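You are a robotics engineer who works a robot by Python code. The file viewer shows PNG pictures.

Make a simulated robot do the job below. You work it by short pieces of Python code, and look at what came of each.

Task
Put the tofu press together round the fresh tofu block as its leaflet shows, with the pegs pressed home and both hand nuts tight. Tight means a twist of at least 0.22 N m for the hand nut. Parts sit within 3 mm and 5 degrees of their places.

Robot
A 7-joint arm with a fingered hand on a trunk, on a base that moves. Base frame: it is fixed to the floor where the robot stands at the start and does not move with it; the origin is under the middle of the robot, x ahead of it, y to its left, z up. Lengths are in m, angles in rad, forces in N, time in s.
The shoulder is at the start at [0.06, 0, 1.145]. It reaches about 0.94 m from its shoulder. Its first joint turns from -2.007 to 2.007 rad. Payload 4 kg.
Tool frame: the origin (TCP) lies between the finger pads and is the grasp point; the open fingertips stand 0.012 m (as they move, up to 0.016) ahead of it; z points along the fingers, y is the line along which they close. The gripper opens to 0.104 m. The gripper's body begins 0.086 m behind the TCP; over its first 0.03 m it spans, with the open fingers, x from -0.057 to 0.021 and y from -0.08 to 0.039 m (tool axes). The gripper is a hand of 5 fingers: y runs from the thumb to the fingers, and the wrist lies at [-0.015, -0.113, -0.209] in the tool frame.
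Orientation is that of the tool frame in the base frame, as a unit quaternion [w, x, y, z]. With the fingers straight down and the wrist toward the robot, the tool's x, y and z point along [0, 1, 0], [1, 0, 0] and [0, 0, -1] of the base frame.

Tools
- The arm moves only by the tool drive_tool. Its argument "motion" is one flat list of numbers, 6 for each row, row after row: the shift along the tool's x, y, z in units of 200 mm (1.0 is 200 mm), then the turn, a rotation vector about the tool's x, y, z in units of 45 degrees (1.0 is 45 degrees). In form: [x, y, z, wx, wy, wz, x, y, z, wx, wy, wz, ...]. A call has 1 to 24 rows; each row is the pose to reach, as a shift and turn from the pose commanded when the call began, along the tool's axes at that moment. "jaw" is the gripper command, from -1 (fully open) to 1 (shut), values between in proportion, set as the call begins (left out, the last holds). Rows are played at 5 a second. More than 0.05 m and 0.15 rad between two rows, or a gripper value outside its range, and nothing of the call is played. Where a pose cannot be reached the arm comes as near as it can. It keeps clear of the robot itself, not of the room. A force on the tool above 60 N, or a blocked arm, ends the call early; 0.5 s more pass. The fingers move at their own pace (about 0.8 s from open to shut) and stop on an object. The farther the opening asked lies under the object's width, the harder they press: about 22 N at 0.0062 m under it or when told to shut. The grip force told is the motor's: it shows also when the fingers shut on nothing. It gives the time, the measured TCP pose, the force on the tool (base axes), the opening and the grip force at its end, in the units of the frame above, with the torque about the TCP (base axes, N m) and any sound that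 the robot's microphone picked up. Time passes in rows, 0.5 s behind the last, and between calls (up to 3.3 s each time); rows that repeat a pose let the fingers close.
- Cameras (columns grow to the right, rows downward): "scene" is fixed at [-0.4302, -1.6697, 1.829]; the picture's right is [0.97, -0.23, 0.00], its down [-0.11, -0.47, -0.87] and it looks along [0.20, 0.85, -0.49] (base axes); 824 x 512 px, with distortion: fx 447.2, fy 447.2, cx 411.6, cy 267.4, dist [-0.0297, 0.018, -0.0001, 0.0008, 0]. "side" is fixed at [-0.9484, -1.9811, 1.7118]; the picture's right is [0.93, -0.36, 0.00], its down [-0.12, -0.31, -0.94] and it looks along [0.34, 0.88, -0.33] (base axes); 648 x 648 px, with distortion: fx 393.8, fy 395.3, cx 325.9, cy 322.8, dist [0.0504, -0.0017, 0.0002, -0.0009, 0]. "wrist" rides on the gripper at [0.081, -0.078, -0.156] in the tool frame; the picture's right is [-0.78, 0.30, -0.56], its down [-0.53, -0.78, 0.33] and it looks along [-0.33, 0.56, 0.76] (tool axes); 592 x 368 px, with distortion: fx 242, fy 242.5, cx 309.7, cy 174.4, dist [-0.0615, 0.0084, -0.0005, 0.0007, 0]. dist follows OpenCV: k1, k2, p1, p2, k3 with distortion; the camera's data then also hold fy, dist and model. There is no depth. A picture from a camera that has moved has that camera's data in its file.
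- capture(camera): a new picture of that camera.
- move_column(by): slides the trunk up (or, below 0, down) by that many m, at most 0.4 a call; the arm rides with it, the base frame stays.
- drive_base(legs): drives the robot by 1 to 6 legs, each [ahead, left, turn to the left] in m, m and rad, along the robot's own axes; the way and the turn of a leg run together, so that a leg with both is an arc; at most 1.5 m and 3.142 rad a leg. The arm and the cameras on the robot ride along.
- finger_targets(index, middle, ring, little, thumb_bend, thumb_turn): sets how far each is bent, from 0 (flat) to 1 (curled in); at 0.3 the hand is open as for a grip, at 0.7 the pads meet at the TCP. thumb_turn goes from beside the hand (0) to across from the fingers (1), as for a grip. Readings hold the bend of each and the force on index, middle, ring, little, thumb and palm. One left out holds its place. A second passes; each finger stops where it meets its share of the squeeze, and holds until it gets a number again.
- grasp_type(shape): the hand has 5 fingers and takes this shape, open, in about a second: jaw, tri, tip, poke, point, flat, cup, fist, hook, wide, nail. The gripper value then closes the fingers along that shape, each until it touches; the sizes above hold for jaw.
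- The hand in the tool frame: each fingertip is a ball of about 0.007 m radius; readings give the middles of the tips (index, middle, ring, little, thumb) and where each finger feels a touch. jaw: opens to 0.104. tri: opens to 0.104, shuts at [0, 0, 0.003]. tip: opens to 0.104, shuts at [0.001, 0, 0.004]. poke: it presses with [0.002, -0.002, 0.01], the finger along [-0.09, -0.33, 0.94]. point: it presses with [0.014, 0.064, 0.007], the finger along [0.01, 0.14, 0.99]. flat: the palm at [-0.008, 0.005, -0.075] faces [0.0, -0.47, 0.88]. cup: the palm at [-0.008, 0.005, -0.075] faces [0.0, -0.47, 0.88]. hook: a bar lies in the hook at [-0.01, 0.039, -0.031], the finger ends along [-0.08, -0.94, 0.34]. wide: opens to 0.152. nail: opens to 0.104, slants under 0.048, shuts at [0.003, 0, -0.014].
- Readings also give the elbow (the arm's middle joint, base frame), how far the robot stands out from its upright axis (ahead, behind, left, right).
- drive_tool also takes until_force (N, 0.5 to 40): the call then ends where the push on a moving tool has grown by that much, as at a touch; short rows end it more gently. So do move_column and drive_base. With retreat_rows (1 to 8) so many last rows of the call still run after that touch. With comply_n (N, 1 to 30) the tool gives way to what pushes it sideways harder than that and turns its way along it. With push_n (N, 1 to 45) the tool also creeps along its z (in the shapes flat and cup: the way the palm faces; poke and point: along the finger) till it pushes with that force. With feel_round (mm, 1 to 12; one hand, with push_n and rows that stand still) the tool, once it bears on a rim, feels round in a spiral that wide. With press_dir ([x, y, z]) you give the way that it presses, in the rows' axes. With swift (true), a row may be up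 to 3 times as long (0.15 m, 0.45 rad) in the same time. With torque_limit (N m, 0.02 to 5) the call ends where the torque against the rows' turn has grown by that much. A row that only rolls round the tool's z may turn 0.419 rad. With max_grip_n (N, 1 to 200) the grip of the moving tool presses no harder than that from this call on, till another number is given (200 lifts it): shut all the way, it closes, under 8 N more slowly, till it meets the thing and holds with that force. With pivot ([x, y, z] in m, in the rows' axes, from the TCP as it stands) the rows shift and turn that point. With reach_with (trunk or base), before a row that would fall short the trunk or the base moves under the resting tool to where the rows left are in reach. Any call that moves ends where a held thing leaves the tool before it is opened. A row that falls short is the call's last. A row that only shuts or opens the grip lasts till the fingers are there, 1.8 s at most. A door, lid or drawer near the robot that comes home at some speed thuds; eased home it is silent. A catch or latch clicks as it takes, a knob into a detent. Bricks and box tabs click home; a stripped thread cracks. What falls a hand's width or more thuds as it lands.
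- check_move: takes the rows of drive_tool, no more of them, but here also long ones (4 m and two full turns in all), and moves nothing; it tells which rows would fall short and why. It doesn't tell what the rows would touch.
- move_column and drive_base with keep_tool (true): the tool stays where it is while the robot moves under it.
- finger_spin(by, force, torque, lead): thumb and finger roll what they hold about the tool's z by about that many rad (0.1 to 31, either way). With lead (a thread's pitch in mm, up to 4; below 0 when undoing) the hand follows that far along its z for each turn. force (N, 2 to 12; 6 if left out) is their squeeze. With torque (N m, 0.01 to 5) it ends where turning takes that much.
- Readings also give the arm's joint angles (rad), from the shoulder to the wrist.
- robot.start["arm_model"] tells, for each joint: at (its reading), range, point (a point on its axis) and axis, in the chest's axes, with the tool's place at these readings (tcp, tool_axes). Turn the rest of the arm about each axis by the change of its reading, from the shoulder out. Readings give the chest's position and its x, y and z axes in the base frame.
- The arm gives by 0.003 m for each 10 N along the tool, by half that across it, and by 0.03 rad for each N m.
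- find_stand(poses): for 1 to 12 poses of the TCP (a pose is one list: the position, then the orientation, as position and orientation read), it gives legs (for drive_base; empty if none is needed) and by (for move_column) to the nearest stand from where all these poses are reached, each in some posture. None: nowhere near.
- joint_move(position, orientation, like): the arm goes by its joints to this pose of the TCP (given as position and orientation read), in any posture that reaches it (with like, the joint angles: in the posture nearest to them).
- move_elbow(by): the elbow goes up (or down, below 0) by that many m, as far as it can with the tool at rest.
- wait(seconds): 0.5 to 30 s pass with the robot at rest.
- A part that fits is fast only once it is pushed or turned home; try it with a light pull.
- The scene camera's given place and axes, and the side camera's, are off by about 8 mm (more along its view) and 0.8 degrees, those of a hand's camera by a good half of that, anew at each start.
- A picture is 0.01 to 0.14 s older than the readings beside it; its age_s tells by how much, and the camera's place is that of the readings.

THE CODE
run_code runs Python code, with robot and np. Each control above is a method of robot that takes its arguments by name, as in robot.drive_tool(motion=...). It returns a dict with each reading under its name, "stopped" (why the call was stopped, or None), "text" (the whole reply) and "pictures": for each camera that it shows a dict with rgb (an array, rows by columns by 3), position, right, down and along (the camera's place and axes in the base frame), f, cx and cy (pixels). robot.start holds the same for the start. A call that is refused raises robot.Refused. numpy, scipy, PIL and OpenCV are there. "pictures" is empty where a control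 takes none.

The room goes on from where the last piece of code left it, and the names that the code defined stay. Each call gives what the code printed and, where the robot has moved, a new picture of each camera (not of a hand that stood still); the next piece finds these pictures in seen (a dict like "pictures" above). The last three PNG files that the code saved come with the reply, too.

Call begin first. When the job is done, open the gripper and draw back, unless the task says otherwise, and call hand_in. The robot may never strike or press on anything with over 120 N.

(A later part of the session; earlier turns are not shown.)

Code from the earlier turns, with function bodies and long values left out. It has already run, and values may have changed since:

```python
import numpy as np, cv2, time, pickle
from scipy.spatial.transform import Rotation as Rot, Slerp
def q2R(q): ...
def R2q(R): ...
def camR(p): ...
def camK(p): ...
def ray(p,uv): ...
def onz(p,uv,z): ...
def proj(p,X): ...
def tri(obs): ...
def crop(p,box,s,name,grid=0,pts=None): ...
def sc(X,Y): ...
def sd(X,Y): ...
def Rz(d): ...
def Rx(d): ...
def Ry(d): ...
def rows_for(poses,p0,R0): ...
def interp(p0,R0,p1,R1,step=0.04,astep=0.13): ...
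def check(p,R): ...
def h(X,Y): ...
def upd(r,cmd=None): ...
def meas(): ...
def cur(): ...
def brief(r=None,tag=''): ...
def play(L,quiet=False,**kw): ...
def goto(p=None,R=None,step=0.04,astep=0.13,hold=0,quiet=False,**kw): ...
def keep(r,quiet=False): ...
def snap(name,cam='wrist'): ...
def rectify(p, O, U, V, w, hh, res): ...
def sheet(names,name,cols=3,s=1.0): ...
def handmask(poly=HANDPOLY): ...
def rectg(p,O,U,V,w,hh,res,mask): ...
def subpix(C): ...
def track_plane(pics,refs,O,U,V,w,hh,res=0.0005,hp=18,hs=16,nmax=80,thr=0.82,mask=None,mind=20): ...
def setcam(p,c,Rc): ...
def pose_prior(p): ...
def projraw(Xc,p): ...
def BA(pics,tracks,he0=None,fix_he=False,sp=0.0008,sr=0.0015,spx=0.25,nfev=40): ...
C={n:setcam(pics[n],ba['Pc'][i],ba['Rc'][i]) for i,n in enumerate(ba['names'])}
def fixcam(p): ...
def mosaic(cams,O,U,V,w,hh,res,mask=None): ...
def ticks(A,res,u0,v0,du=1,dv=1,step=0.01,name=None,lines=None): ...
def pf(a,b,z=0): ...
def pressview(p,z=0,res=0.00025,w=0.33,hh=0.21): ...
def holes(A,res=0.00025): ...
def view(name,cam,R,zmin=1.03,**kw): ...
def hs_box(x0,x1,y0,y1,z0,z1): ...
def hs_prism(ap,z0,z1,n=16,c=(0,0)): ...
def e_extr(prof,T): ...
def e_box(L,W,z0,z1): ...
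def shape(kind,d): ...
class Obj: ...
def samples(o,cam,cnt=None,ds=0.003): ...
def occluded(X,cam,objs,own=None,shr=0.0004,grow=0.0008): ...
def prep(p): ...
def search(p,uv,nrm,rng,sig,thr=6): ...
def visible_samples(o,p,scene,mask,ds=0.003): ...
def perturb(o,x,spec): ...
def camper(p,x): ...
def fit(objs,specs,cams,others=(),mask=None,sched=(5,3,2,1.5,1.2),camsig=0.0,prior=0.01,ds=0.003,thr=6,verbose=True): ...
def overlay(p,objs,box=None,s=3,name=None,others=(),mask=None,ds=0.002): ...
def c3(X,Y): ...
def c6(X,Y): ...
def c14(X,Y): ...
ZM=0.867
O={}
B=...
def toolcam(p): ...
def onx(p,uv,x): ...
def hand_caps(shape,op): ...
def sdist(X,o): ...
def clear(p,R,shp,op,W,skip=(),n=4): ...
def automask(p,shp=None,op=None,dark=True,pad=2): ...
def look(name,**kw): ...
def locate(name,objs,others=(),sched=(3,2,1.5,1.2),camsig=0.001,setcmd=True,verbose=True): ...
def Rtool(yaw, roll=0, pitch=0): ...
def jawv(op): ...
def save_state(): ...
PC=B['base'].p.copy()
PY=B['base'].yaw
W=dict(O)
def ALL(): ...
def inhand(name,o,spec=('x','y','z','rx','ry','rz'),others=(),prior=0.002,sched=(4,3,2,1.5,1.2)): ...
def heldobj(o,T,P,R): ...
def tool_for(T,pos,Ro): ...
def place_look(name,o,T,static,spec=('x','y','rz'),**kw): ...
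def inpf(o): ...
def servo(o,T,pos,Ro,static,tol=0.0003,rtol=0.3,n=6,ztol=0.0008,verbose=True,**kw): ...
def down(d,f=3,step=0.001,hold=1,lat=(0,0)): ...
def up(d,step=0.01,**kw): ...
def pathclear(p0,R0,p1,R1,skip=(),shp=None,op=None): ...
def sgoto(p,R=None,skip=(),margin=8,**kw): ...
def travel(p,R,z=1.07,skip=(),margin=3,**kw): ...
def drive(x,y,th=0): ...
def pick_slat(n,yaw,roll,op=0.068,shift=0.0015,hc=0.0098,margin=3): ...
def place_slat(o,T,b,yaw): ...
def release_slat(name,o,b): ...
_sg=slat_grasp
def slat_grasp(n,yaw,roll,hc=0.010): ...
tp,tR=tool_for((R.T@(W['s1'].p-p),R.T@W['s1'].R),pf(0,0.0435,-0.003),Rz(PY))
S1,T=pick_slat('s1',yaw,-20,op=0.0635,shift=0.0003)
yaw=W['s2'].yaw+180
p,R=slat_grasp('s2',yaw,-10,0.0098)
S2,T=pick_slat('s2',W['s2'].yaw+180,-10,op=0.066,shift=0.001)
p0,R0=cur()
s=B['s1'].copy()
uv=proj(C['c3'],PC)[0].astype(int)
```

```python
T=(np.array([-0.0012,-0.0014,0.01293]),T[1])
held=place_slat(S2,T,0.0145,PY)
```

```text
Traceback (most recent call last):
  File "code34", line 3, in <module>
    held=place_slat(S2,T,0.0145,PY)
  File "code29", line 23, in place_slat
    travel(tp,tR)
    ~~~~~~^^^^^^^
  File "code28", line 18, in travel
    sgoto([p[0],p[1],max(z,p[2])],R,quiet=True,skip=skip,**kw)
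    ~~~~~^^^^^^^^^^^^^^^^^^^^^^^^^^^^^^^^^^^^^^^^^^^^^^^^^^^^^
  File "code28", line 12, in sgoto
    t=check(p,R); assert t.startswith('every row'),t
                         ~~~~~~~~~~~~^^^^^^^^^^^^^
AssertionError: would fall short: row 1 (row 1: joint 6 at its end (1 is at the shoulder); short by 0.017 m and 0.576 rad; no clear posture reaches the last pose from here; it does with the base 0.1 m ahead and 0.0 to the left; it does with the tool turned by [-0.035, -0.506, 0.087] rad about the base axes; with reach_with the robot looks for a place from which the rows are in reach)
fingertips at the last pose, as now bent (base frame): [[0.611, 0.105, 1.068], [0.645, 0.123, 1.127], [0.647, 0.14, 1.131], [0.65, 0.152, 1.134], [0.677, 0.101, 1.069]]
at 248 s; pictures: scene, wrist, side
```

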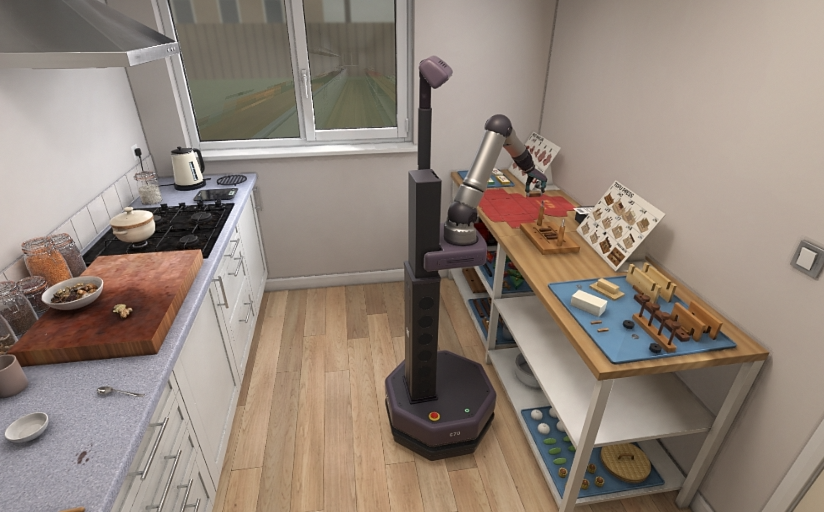

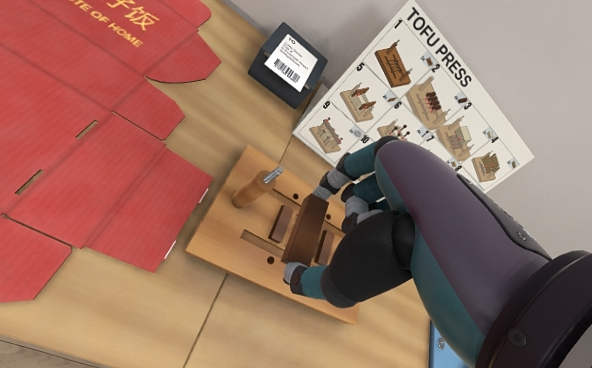

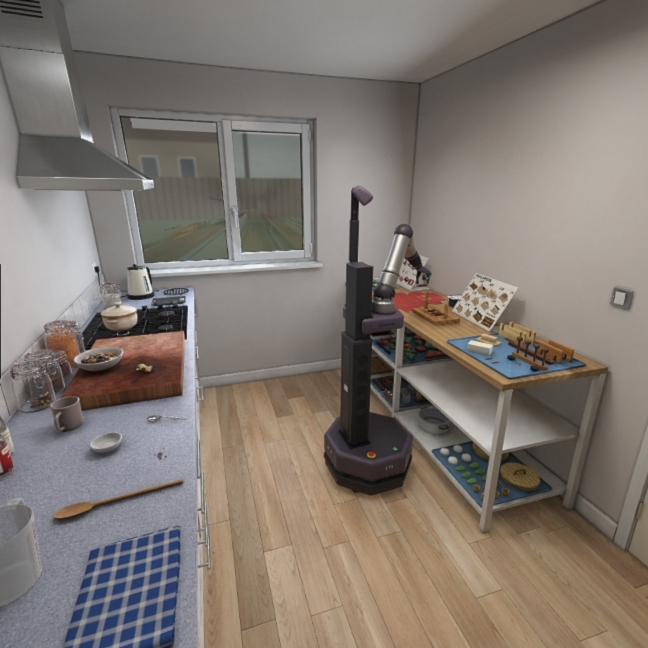

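```python
held=place_slat(S2,T,0.0145,PY+180)
```

```text
h1 loc [644.5  99.5 923.5] vs reading [ 0.4 -0.6 -0.2] n 597 med 0.14 true-cmd [ 0.7 -1.4  1.1] [-3.1 -3.9  0.5]
held box d=[55.6 17.7 15.2] p=[643.  100.5 910.5] yaw=176.75 tilt=0.29 n 87 med 0.29 sd [0.62 0.21 0.89]
  dT [-0.02 -0.15 -0.  ] [ 0.06  0.   -0.33] held in press frame (array([ 0.65, 13.04, 19.09]), array([   0.16,    0.23, -179.63]))
  servo 0 v26 err mm [-0.29  0.91  2.33] deg [-0.13  0.32 -0.04] F [0.2, 1.0, 0.1]
  servo 6 v32 err mm [ 0.44 -0.06 -0.24] deg [-0.07 -0.14  0.02] F [0.8, 0.8, -1.1]
 t 258.3 p [0.6449, 0.1013, 0.9024] F [0.5, -0.7, 1.9] T [0.01, 0.0, 0.01] op 0.05 gf 8.6 ff [9.1, 0.0, 0.1, 0.0, 8.2, 0.1] | touch: [[0.0004, 0.0272, 0.0053], -, -, -, [0.0, -0.0303, 0.0029]]
h4 loc [644.7 100.7 901.7] vs reading [ 0.1  0.  -0.7] n 557 med 0.14 true-cmd [ 0.5 -0.2  2. ] [ 0.5 -1.2  0. ]
held box d=[55.6 17.7 15.2] p=[642.7 101.5 888.8] yaw=176.31 tilt=0.21 n 65 med 0.21 sd [0.83 0.23 1.17]
  dT [-0.35 -0.65 -0.06] [-0.01 -0.    0.09] held in press frame (array([ 0.3 , 13.99, -2.69]), array([  0.03,   0.2 , 179.93]))
at 258 s; pictures: scene, wrist, side, b.png
```

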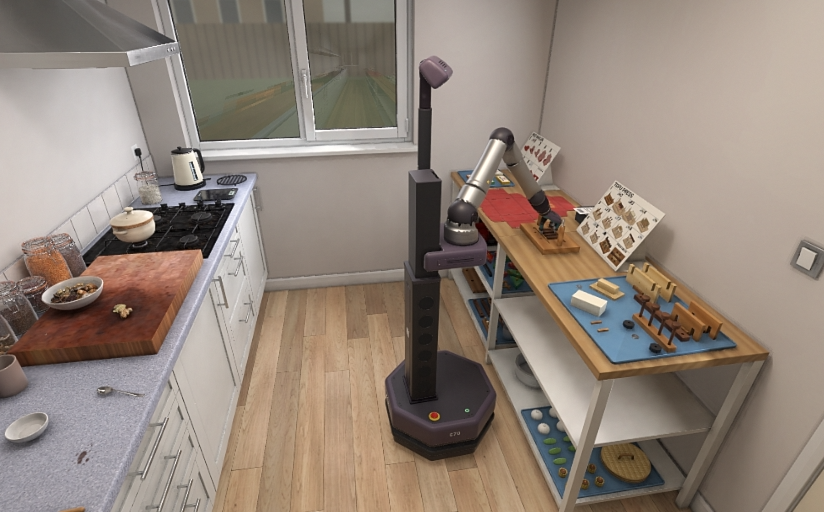

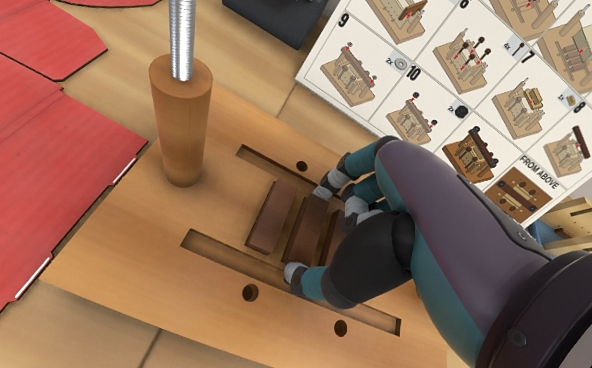

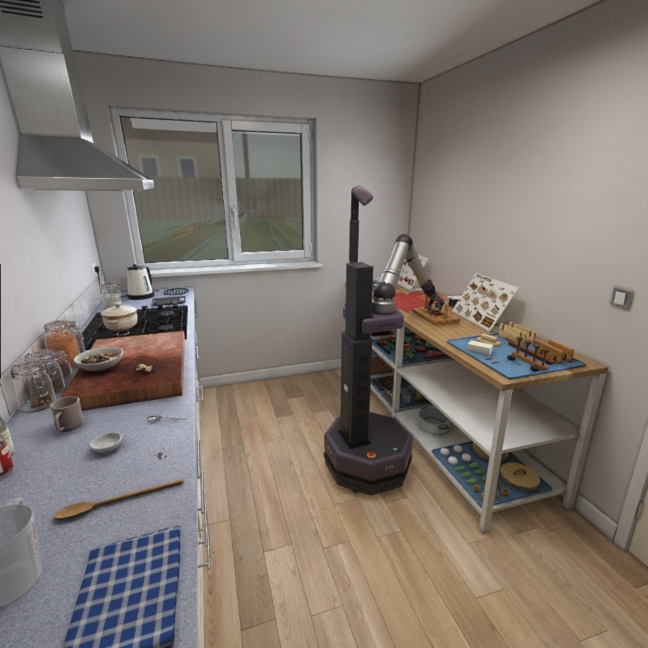

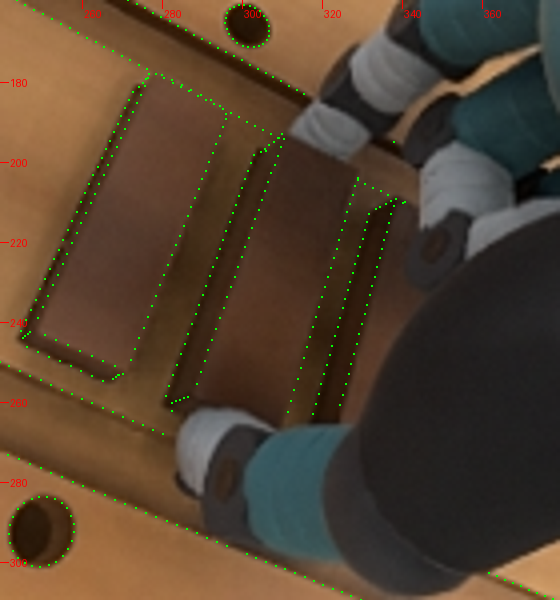

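```python
goto(jaw=jawv(0.066),hold=4,quiet=True); up(0.03,hold=1)
W['s2']=B['s2']=Obj('box',S2.d,pf(0,0.0145,-0.0057),PY)
goto(jaw=jawv(0.002),max_grip_n=200,hold=4,quiet=True)
R=Rtool(PY,8)
for b in (0.0435,0.0145,-0.0145,-0.0435):
    sgoto(pf(0,b,0.035),R,quiet=True,hold=1); look('g'); locate('g',B,verbose=False)
    goto(pf(0,b,0.026),R,quiet=True)
    r=down(0.012,f=4,step=0.0015); q=look('g'); q=locate('g',B,verbose=False); print(b,'tcp over base mm',round((q['P'][2]-PC[2])*1000,1))
    goto(pf(0,b,0.035),R,quiet=True)
overlay(q,list(B.values()),(140,100,380,320),4,'b.png',mask=q['mask'],ds=0.003)
```

```text
t 268.8 p [0.6442, 0.132, 0.914] F [0.5, 0.2, 0.5] T [0.0, 0.0, 0.01] op 0.0 gf 21.4 ff [0.0, 0.0, 0.0, 0.0, 0.0, 0.0] | stopped in row 6: the force on the tool changed by as much as was asked; the commanded pose now lies on the row's line, as far along as the tool got
0.0435 tcp over base mm 21.4
 t 273.1 p [0.6439, 0.104, 0.9138] F [0.4, -0.7, 0.3] T [0.03, 0.0, 0.0] op 0.0 gf 21.8 ff [0.0, 0.0, 0.1, 0.1, 0.1, 0.1] | stopped in row 7: the force on the tool changed by as much as was asked; the commanded pose now lies on the row's line, as far along as the tool got
0.0145 tcp over base mm 21.5
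 t 277.1 p [0.6429, 0.0719, 0.9143] F [0.6, 0.0, 0.9] T [-0.01, 0.01, 0.01] op 0.0 gf 21.9 ff [0.1, 0.0, 0.0, 0.0, 0.1, 0.1] | stopped in row 6: the force on the tool changed by as much as was asked; the commanded pose now lies on the row's line, as far along as the tool got
-0.0145 tcp over base mm 21.4
 t 281.5 p [0.6385, 0.0455, 0.9133] F [1.0, -0.2, 0.3] T [0.01, 0.04, 0.01] op 0.0 gf 22.3 ff [0.0, 0.1, 0.1, 0.1, 0.0, 0.1] | stopped in row 7: the force on the tool changed by as much as was asked; the commanded pose now lies on the row's line, as far along as the tool got
-0.0435 tcp over base mm 21.3
at 282 s; pictures: scene, wrist, side, b.png
```

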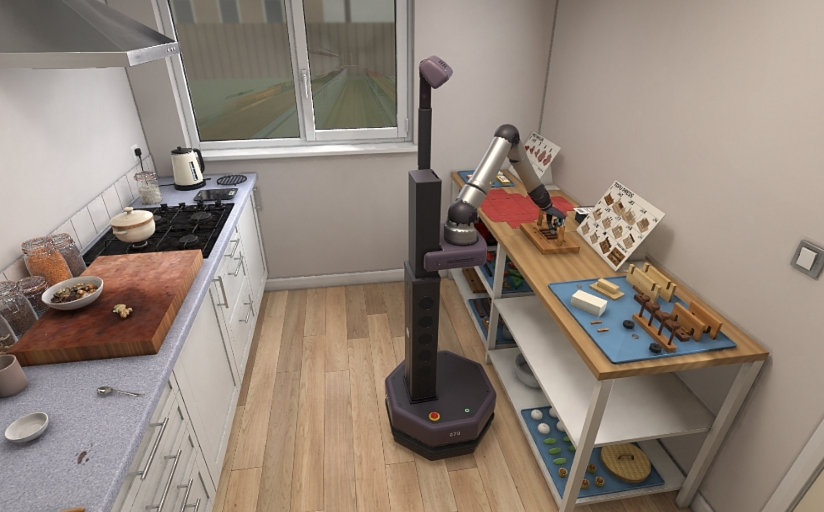

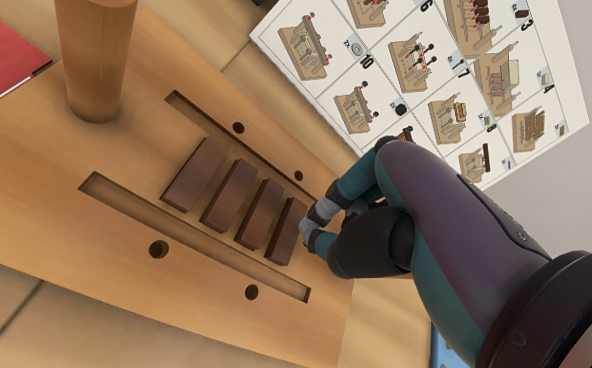

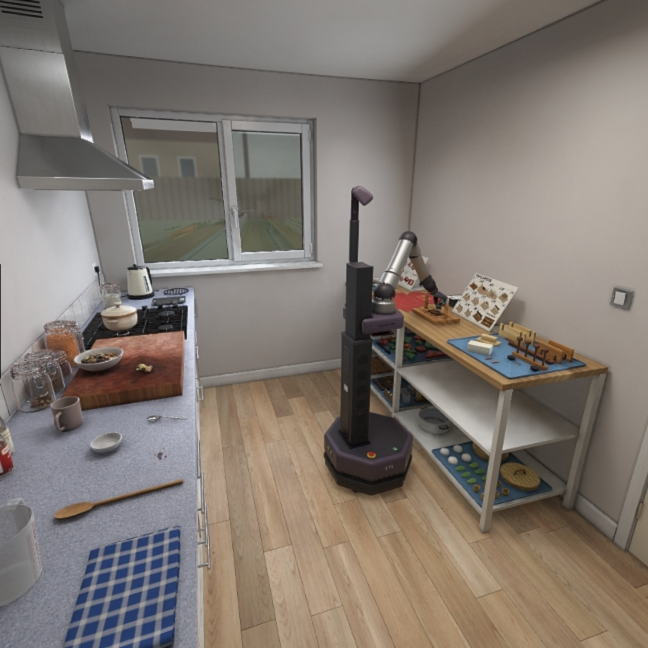

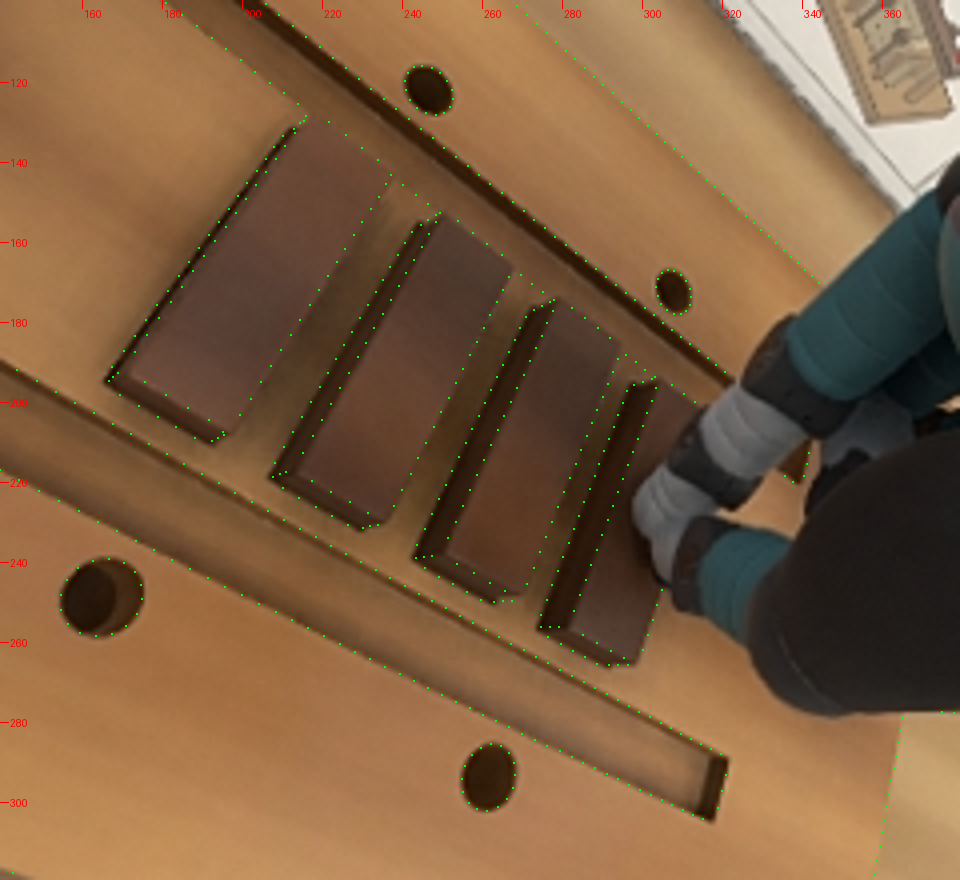

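```python
for k in('s1','s2','s3','s4'): B[k].p[2]=PC[2]-0.0053
up(0.15,step=0.025)
keep(robot.grasp_type(shape='tri'),True)
o=W['tofu']; o.d[2]=0.042; o.p[2]=ZM
R=Rtool(o.yaw+90,3); p=o.p+[0,0,0.025]-R@[0,0,0.0036]+R@[0,0.0008,0]
print(clear(p,R,'tri',0.078,ALL()))
goto(jaw=jawv(0.078),hold=2,quiet=True)
travel(p+[0,0,0.045],R,skip=('tofu',))
look('g'); locate('g',O)
r=goto(p,R,step=0.008,hold=1,until_force=3); assert not r['stopped']
Tn=(R.T@(o.p-p),R.T@o.R)
servo(None,Tn,o.p,o.R,O,tol=0.0008,rtol=0.6,n=2,ztol=0.001)
r=goto(jaw=1,max_grip_n=4,hold=12)
q=look('t_a'); rest={k:v for k,v in O.items() if k!='tofu'}; q=locate('t_a',rest,others=[o])
T0=(q['R'].T@(o.p-q['P']),q['R'].T@o.R)
up(0.012,step=0.003,hold=4); brief()
q=look('t_b'); q=locate('t_b',rest)
held=heldobj(o,T0,q['P'],q['R']); T=inhand('t_b',held,others=rest.values())
print('T0',T0[0]*1000,'T',T[0]*1000,Rot.from_matrix(T[1]@T0[1].T).as_rotvec(degrees=True))
overlay(q,[held],(160,120,420,350),4,'a.png',mask=q['mask'],ds=0.002)
```

```text
[(9.5, 'tofu', [0, -47, 3]), (16.6, 'mat', [9, 46, 4]), (67.3, 'lid', [-8, 52, -11]), (102.9, 'n1', [-43, 4, -41])]
g loc [ 512.6 -478.1  941.4] vs reading [-0.5 -0.2  0.2] n 825 med 0.13 true-cmd [1.5 0.  0.8] [1.5 2.9 4. ]
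 t 294.8 p [0.5106, -0.4755, 0.8948] F [0.3, 0.1, 0.5] T [-0.02, 0.0, 0.04] op 0.0795 gf 0.0 ff [0.0, 0.0, 0.1, 0.0, 0.1, 0.0] | 
  servo 0 v33 err mm [-0.38  0.54 -0.89] deg [0.12 0.19 0.16] F [0.3, 0.1, 0.5]
 t 298.5 p [0.5107, -0.4753, 0.8946] F [-0.2, -0.5, -1.2] T [0.0, 0.02, -0.04] op 0.0554 gf 3.8 ff [1.8, 2.2, 0.1, 0.0, 3.1, 0.0] | mean force: [0.57, 0.12, -0.05] ; touch: [[0.009, 0.0261, 0.0046], [-0.0087, 0.0252, 0.0044], -, -, [-0.0001, -0.0319, 0.0034]]
t_a loc [ 511.2 -477.6  894.4] vs reading [ 0.7 -1.   0.3] n 705 med 0.14 true-cmd [ 0.4  0.1 -0.3] [-0.6  0.4  0.4]
 t 300.2 p [0.5123, -0.4772, 0.9072] F [0.1, 0.3, -3.5] T [0.04, -0.01, -0.01] op 0.0554 gf 3.7 ff [1.5, 1.8, 0.0, 0.0, 3.3, 0.0] | mean force: [0.16, 0.13, -2.92] ; touch: [[0.0086, 0.0256, 0.0042], [-0.0091, 0.0263, 0.0039], -, -, [-0.0003, -0.0319, 0.0024]]
t_b loc [ 512.3 -478.1  906.6] vs reading [ 0.6 -0.4 -0.2] n 715 med 0.14 true-cmd [ 1.1 -0.5  0.2] [ 0.5 -0.5  0.9]
held box d=[111.5  57.3  42. ] p=[ 510.5 -480.9  878.1] yaw=-55.72 tilt=0.95 n 190 med 0.11 sd [0.25 0.16 0.52 0.42 0.43 0.39]
T0 [ 0.7166 -1.1923 27.3845] T [ 0.0362 -3.0487 28.5387] [-0.5012 -0.7894 -0.1308]
at 300 s; pictures: scene, wrist, side, a.png
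```

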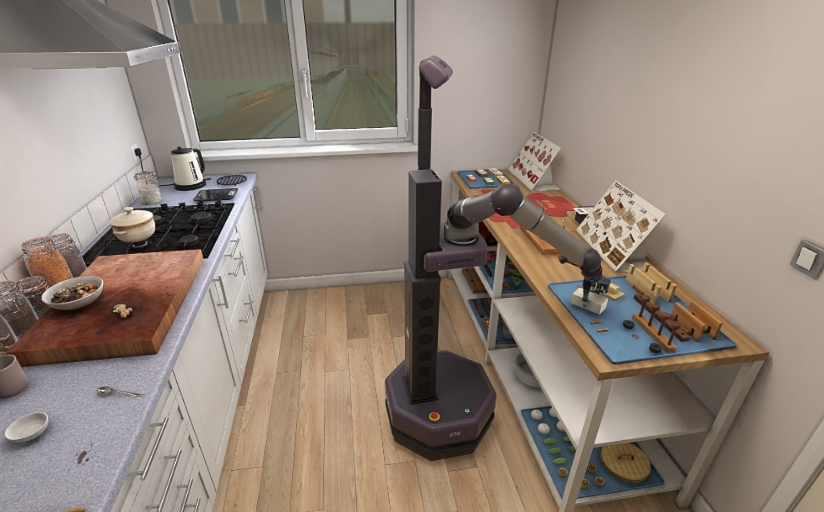

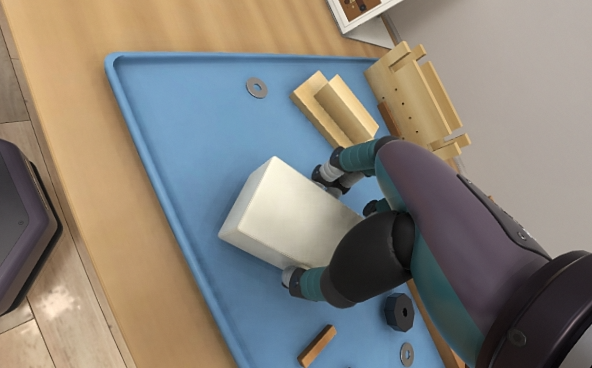

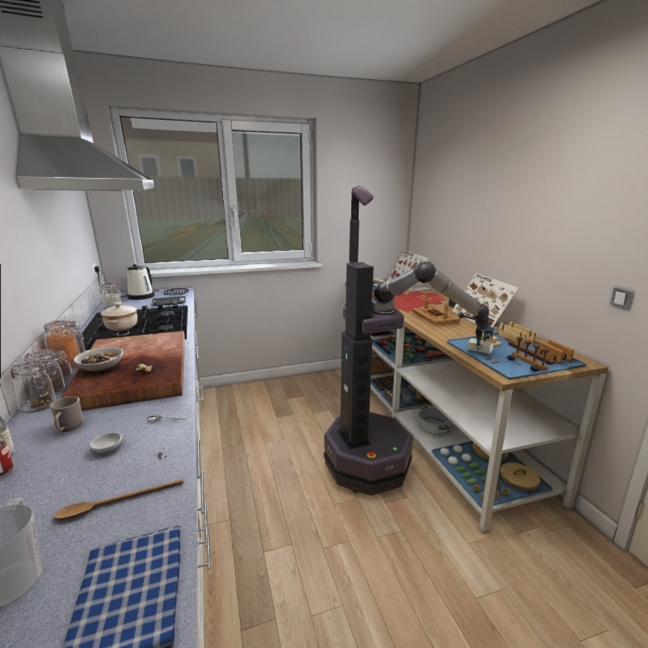

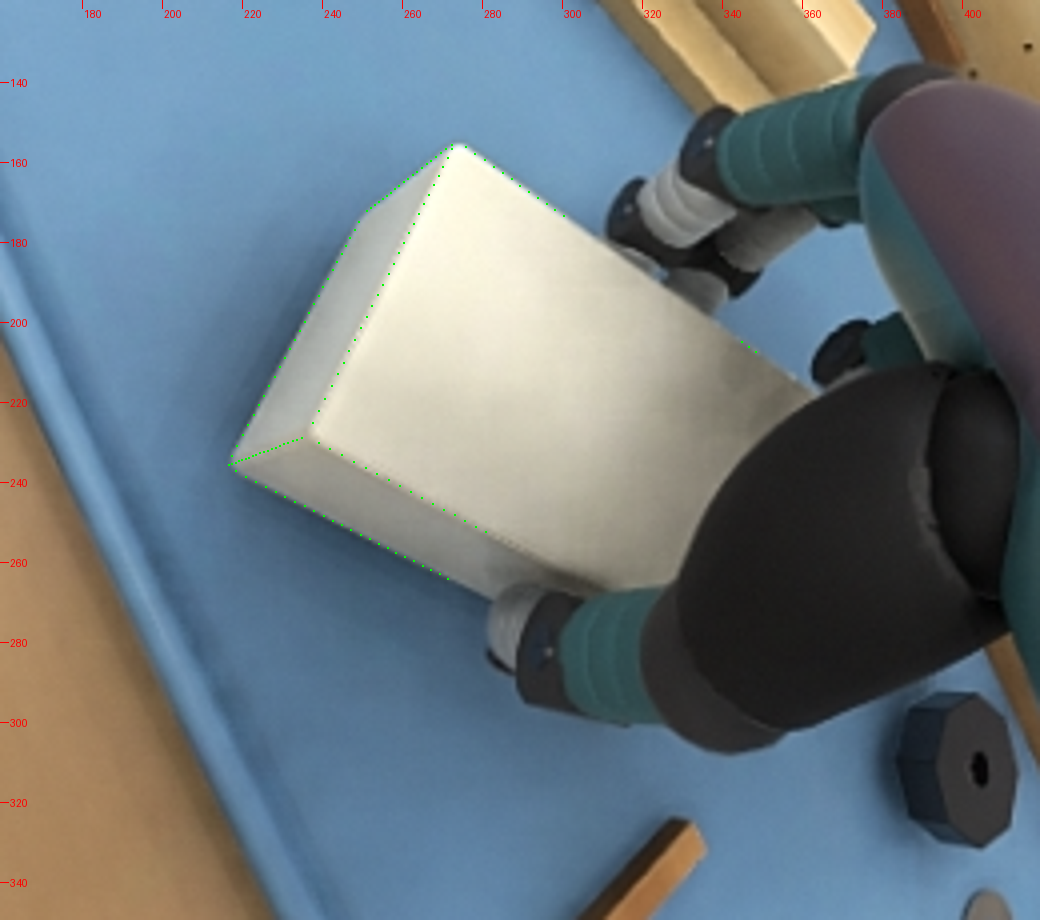

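```python
keep(robot.wait(seconds=6))
q=look('t_c'); q=locate('t_c',rest)
held=heldobj(o,T,q['P'],q['R']); T2=inhand('t_c',held,others=rest.values())
print('T',T[0]*1000,'T2',T2[0]*1000,Rot.from_matrix(T2[1]@T[1].T).as_rotvec(degrees=True))
```

```text
t 306.2 p [0.5123, -0.4772, 0.907] F [-0.7, -0.1, -2.6] T [-0.01, -0.01, 0.04] op 0.0522 gf 4.0 ff [1.7, 1.8, 0.1, 0.0, 3.5, 0.0] | mean force: [0.07, 0.07, -2.89] ; touch: [[0.0079, 0.0268, 0.0043], [-0.0092, 0.0262, 0.0047], -, -, [0.0004, -0.0322, 0.0033]]
t_c loc [ 512.3 -478.1  906.5] vs reading [ 0.6 -0.4 -0.1] n 721 med 0.14 true-cmd [-0.  -0.  -0.1] [ 0.3  0.3 -0. ]
held box d=[111.5  57.3  42. ] p=[ 510.1 -480.9  878.4] yaw=-55.88 tilt=0.43 n 199 med 0.12 sd [0.26 0.17 0.55 0.43 0.43 0.41]
T [ 0.0362 -3.0487 28.5387] T2 [ 0.2674 -3.3369 28.1134] [0.9623 0.6781 0.1221]
at 306 s; pictures: scene, wrist, side
```

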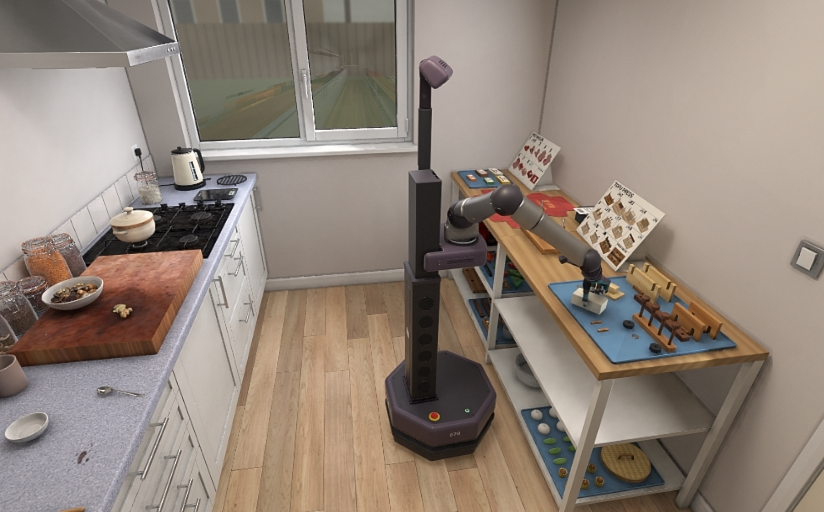

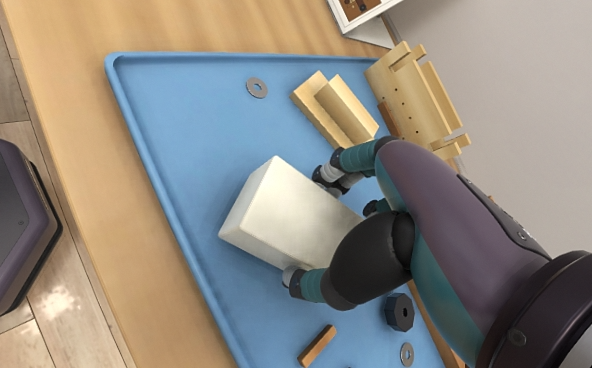

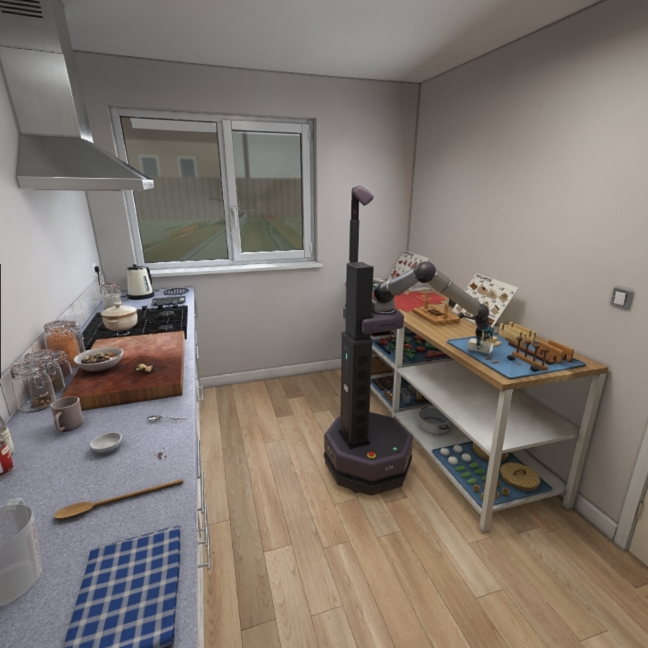

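```python
def smooth(p,R=None,n=20,skip=(),margin=5,**kw):
    p0,R0=cur(); R=R0 if R is None else R; p=np.array(p,float)
    c=pathclear(p0,R0,p,R,skip); assert c[0]>margin,('path too near',c)
    t=check(p,R); assert t.startswith('every row'),t
    rv=Rot.from_matrix(R0.T@R).as_rotvec(); s=np.arange(1,n+1)/n; s=s*s*(3-2*s)
    r=play([(p0+(p-p0)*k,R0@Rot.from_rotvec(rv*k).as_matrix()) for k in s],quiet=True,**kw)
    assert not r['stopped'],r['text']
    return r
T=(T2[0],T2[1]); del O['tofu']; TOFU=W.pop('tofu')
TR_=Rz(PY-90)
p0,R0=cur(); smooth([p0[0],p0[1],0.965],n=10)
tp,tR=tool_for(T,pf(-0.14,0,0.045),TR_)
smooth([0.49,-0.22,0.965],tR,n=22); brief()
smooth(tp,tR,n=24); brief()
tp,tR=tool_for(T,pf(0,0,0.04),TR_); smooth(tp,tR,n=14)
tp,tR=tool_for(T,pf(0,0,0.022),TR_); smooth(tp,tR,n=6); goto(hold=2)
held,T2=place_look('h1',TOFU,T,B,spec=('x','y','z','rx','ry','rz'))
overlay(C['h1'],[held]+list(B.values()),(120,90,400,340),4,'b.png',mask=C['h1']['mask'],ds=0.003)
```

```text
t 314.3 p [0.4906, -0.2183, 0.9638] F [0.5, 0.7, -4.0] T [0.04, -0.01, 0.03] op 0.0522 gf 4.1 ff [1.7, 1.7, 0.0, 0.1, 3.5, 0.1] | touch: [[0.0073, 0.026, 0.0038], [-0.0089, 0.0265, 0.004], -, -, [-0.0003, -0.0331, 0.0027]]
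 t 319.7 p [0.5064, 0.0995, 0.9635] F [0.2, 0.2, -3.1] T [-0.01, -0.01, 0.02] op 0.0521 gf 3.9 ff [1.7, 1.7, 0.0, 0.1, 3.4, 0.1] | touch: [[0.0082, 0.026, 0.0035], [-0.0089, 0.026, 0.0039], -, -, [0.0008, -0.0322, 0.0028]]
 t 325.4 p [0.6468, 0.0887, 0.9418] F [-0.6, -0.3, -3.1] T [-0.01, -0.04, 0.04] op 0.0521 gf 3.8 ff [1.7, 1.8, 0.0, 0.1, 3.4, 0.0] | mean force: [0.33, 0.09, -3.0] ; touch: [[0.0084, 0.0257, 0.005], [-0.0086, 0.0258, 0.0037], -, -, [0.0006, -0.0319, 0.0022]]
h1 loc [646.8  88.3 940.4] vs reading [ 0.7  0.1 -0.1] n 521 med 0.12 true-cmd [ 2.  -0.2 -1.1] [-4.1 -5.4 -3.5]
held box d=[111.5  57.3  42. ] p=[643.7  87.5 911.4] yaw=-93.71 tilt=0.68 n 187 med 0.10 sd [0.23 0.17 0.54 0.53 0.5  0.42]
  dT [ 0.25 -0.08  0.83] [ 0.14  0.87 -0.11] held in press frame (array([ 2.12,  0.07, 20.  ]), array([  0.18,   0.66, -90.09]))
at 325 s; pictures: scene, wrist, side, b.png
```

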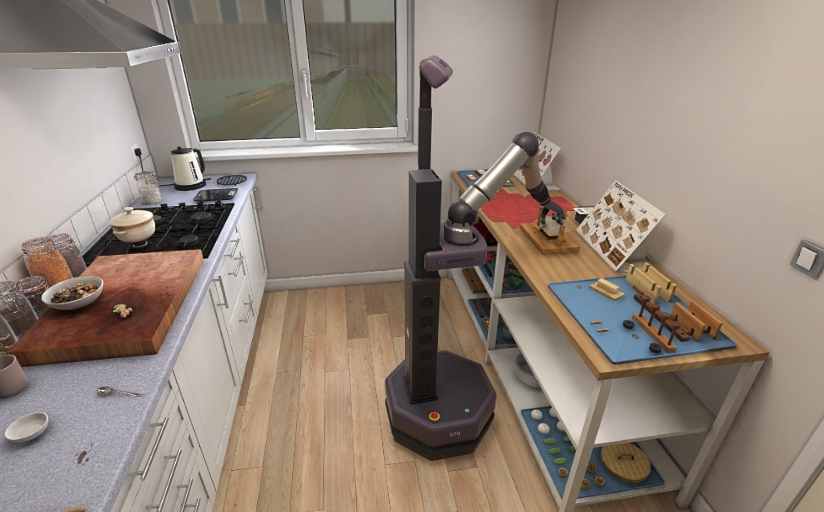

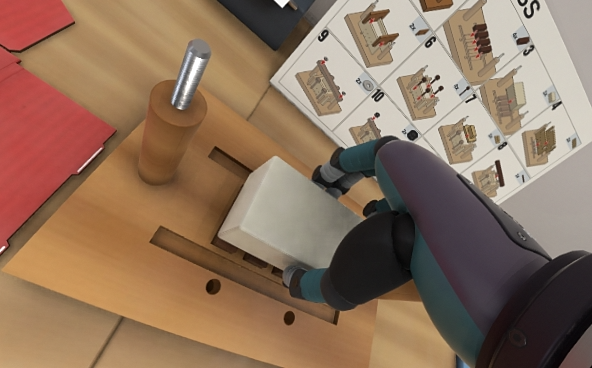

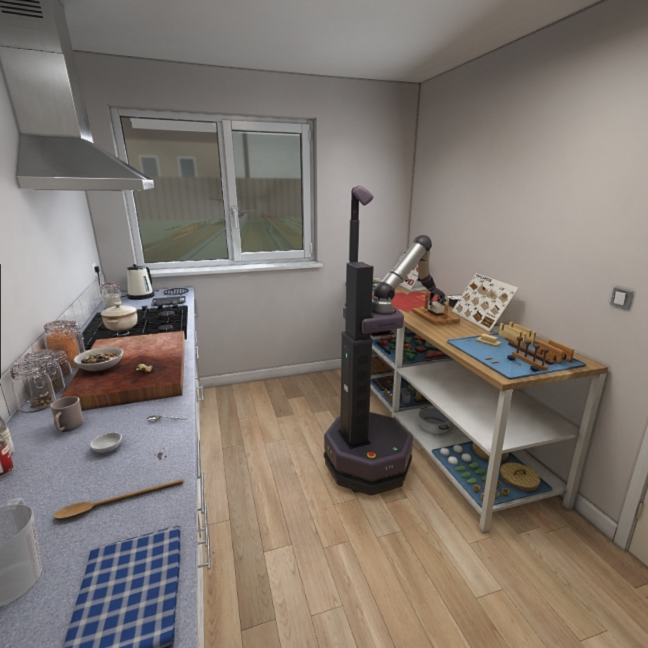

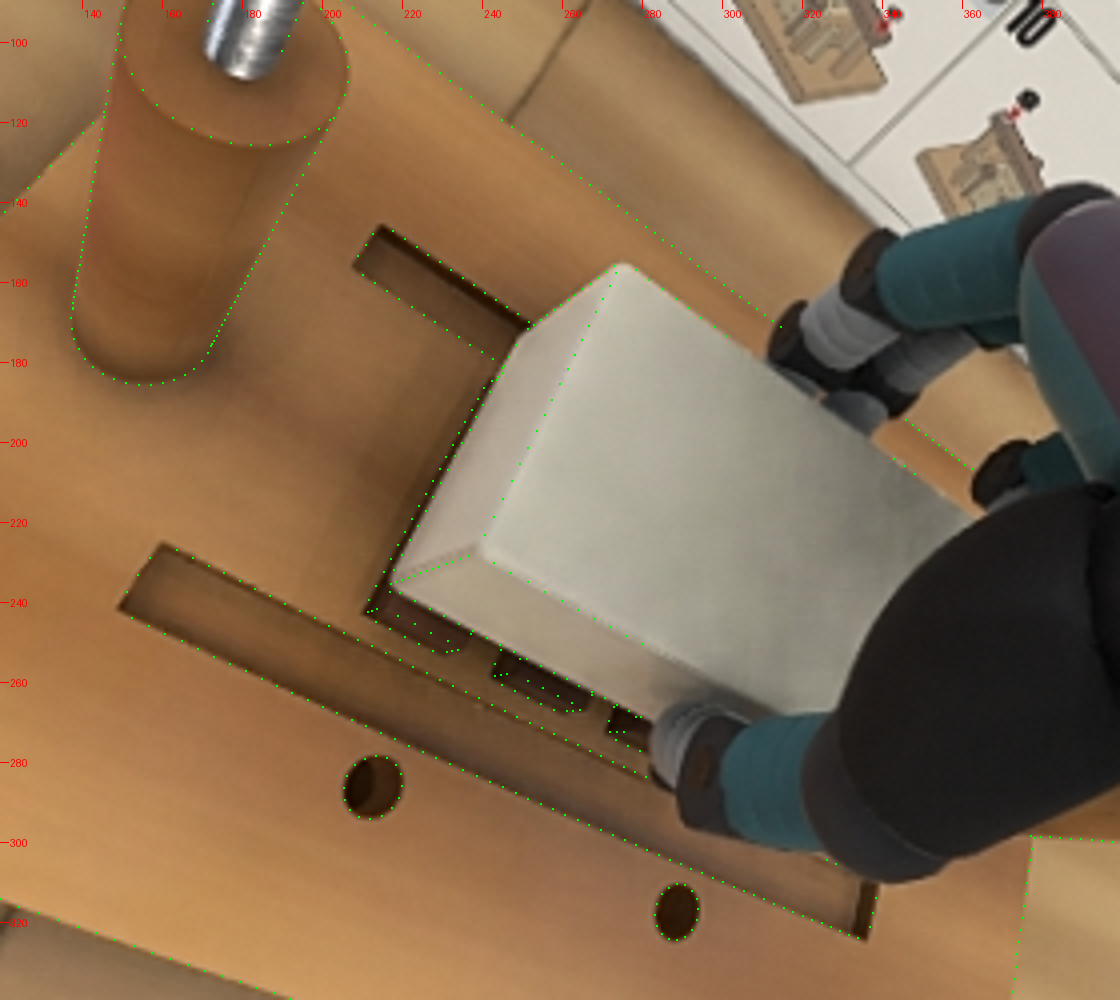

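```python
T=((T[0]+T2[0])/2,Rot.from_matrix(np.array([T[1],T2[1]])).mean().as_matrix())
servo(TOFU,T,pf(0,0,0.0135),TR_,B,tol=0.0005,rtol=0.5,n=4)
down(0.007,f=2.5,step=0.0008)
keep(robot.wait(seconds=1))
held,T2=place_look('h4',TOFU,T,B,spec=('x','y','z','rx','ry','rz'))
```

```text
servo 0 v34 err mm [ 2.14 -0.16  6.91] deg [ 0.2  -0.27 -0.15] F [-0.6, -0.3, -3.1]
  servo 2 v36 err mm [-0.05 -0.03 -0.56] deg [ 0.09 -0.15 -0.18] F [-0.7, 0.1, -3.1]
 t 328.8 p [0.6453, 0.0883, 0.9314] F [0.9, -0.3, -2.4] T [0.0, -0.03, -0.01] op 0.0522 gf 4.1 ff [1.8, 1.9, 0.0, 0.0, 3.5, 0.1] | touch: [[0.0084, 0.0263, 0.0044], [-0.009, 0.026, 0.0038], -, -, [-0.0001, -0.0318, 0.0028]] ; stopped in row 6: the force on the tool changed by as much as was asked; the commanded pose now lies on the row's line, as far along as the tool got
 t 329.8 p [0.6452, 0.0884, 0.9315] F [-0.1, -0.3, -1.6] T [0.03, -0.02, 0.01] op 0.0522 gf 3.6 ff [1.7, 1.8, 0.1, 0.0, 3.6, 0.0] | mean force: [-0.11, -0.08, -2.08] ; touch: [[0.0073, 0.0258, 0.0039], [-0.0089, 0.026, 0.0037], -, -, [0.0001, -0.0322, 0.0031]]
h4 loc [645.   88.1 931.3] vs reading [-0.7  0.4  0.1] n 520 med 0.13 
held box d=[111.5  57.3  42. ] p=[641.9  87.1 902.4] yaw=-93.68 tilt=0.48 n 183 med 0.10 sd [0.23 0.17 0.51 0.47 0.51 0.4 ]
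  dT [-0.11  0.06  0.41] [-0.2   0.17 -0.08] held in press frame (array([ 0.39, -0.46, 10.91]), array([  0.4 ,   0.27, -90.07]))
at 330 s; pictures: scene, wrist, side
```

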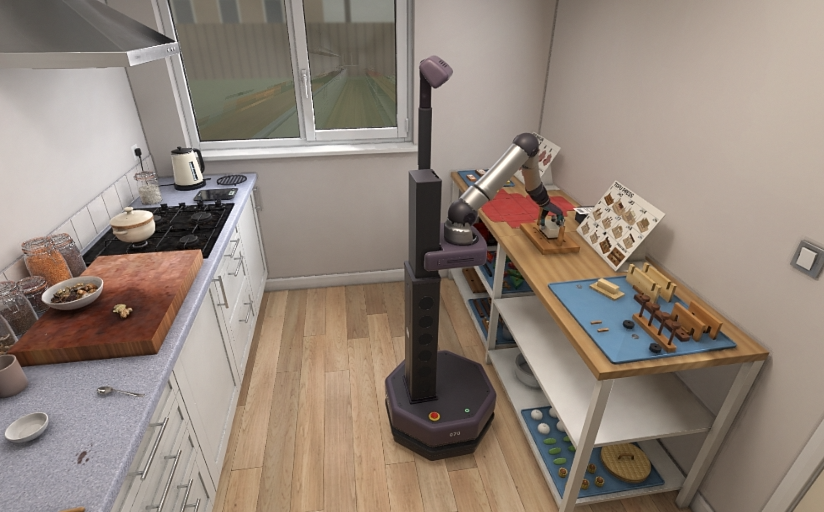

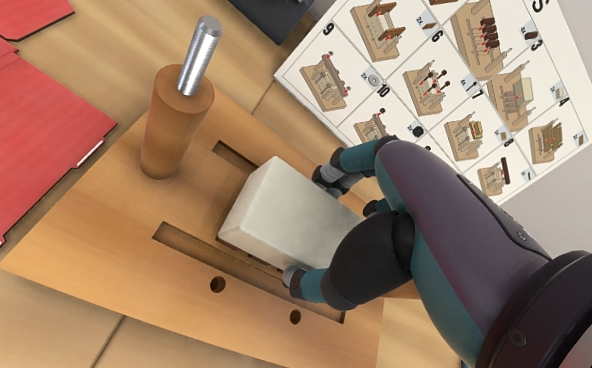

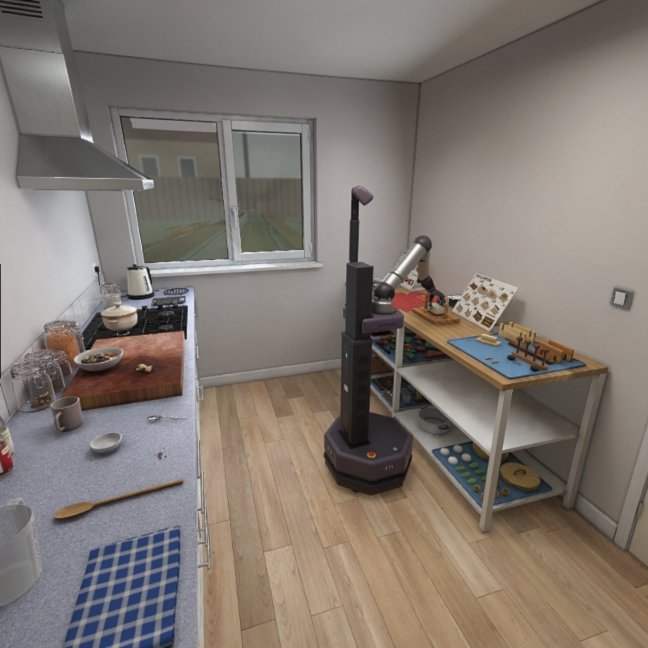

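```python
p0,R0=cur(); goto(p0-[0,0,0.0005],hold=2)
goto(jaw=jawv(0.078),hold=6)
up(0.05,hold=2)
TOFU=Obj('box',TOFU.d,pf(0,0,0.0102),PY-90)
def survey(views,extra,tag='c',R0=None):
    names=[]
    for i,(pos,R) in enumerate(views):
        if pos is not None: sgoto(pos,R,hold=2,quiet=True)
        n='%s%d'%(tag,i); look(n); locate(n,B,others=list(extra),verbose=False); names.append(n)
    return {n:C[n] for n in names}
W['tofu']=TOFU
cams=survey([(None,None),(pf(0,0,0.17),Rtool(PY)),(pf(0.03,-0.09,0.17),Rtool(PY)),(pf(0.03,-0.02,0.17),Rtool(PY+60))],[TOFU])
fit({'t':TOFU},{'t':['x','y','z','rx','ry','rz',0,1,2]},cams,others=B.values(),sched=(3,2,1.5,1.2),ds=0.002); print(inpf(TOFU))
```

```text
t 330.4 p [0.6452, 0.0885, 0.9313] F [0.2, -0.1, -1.3] T [-0.01, -0.02, -0.02] op 0.0522 gf 4.3 ff [1.9, 1.9, 0.0, 0.0, 3.5, 0.1] | mean force: [0.32, -0.15, -1.06] ; touch: [[0.0084, 0.0257, 0.0042], [-0.0089, 0.0258, 0.0037], -, -, [-0.0005, -0.032, 0.0025]]
 t 332.6 p [0.6438, 0.089, 0.9314] F [0.2, -0.3, -0.1] T [0.01, -0.02, -0.01] op 0.0783 gf 0.0 ff [0.0, 0.0, 0.0, 0.0, 0.0, 0.0] | mean force: [-0.01, -0.09, -0.15]
Traceback (most recent call last):
  File "code41", line 13, in <module>
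    cams=survey([(None,None),(pf(0,0,0.17),Rtool(PY)),(pf(0.03,-0.09,0.17),Rtool(PY)),(pf(0.03,-0.02,0.17),Rtool(PY+60))],[TOFU])
  File "code41", line 9, in survey
    if pos is not None: sgoto(pos,R,hold=2,quiet=True)
                        ~~~~~^^^^^^^^^^^^^^^^^^^^^^^^^
  File "code28", line 12, in sgoto
    t=check(p,R); assert t.startswith('every row'),t
                         ~~~~~~~~~~~~^^^^^^^^^^^^^
AssertionError: would fall short: row 1 (row 1: joint 7 at its end (1 is at the shoulder); short by 0.01 m and 0.14 rad; another posture of the arm reaches the last pose; with reach_with the robot looks for a place from which the rows are in reach)
fingertips at the last pose, as now bent (base frame): [[0.69, 0.109, 1.058], [0.704, 0.099, 1.058], [0.688, 0.046, 1.118], [0.697, 0.039, 1.124], [0.645, 0.027, 1.059]]
at 336 s; pictures: scene, wrist, side
```

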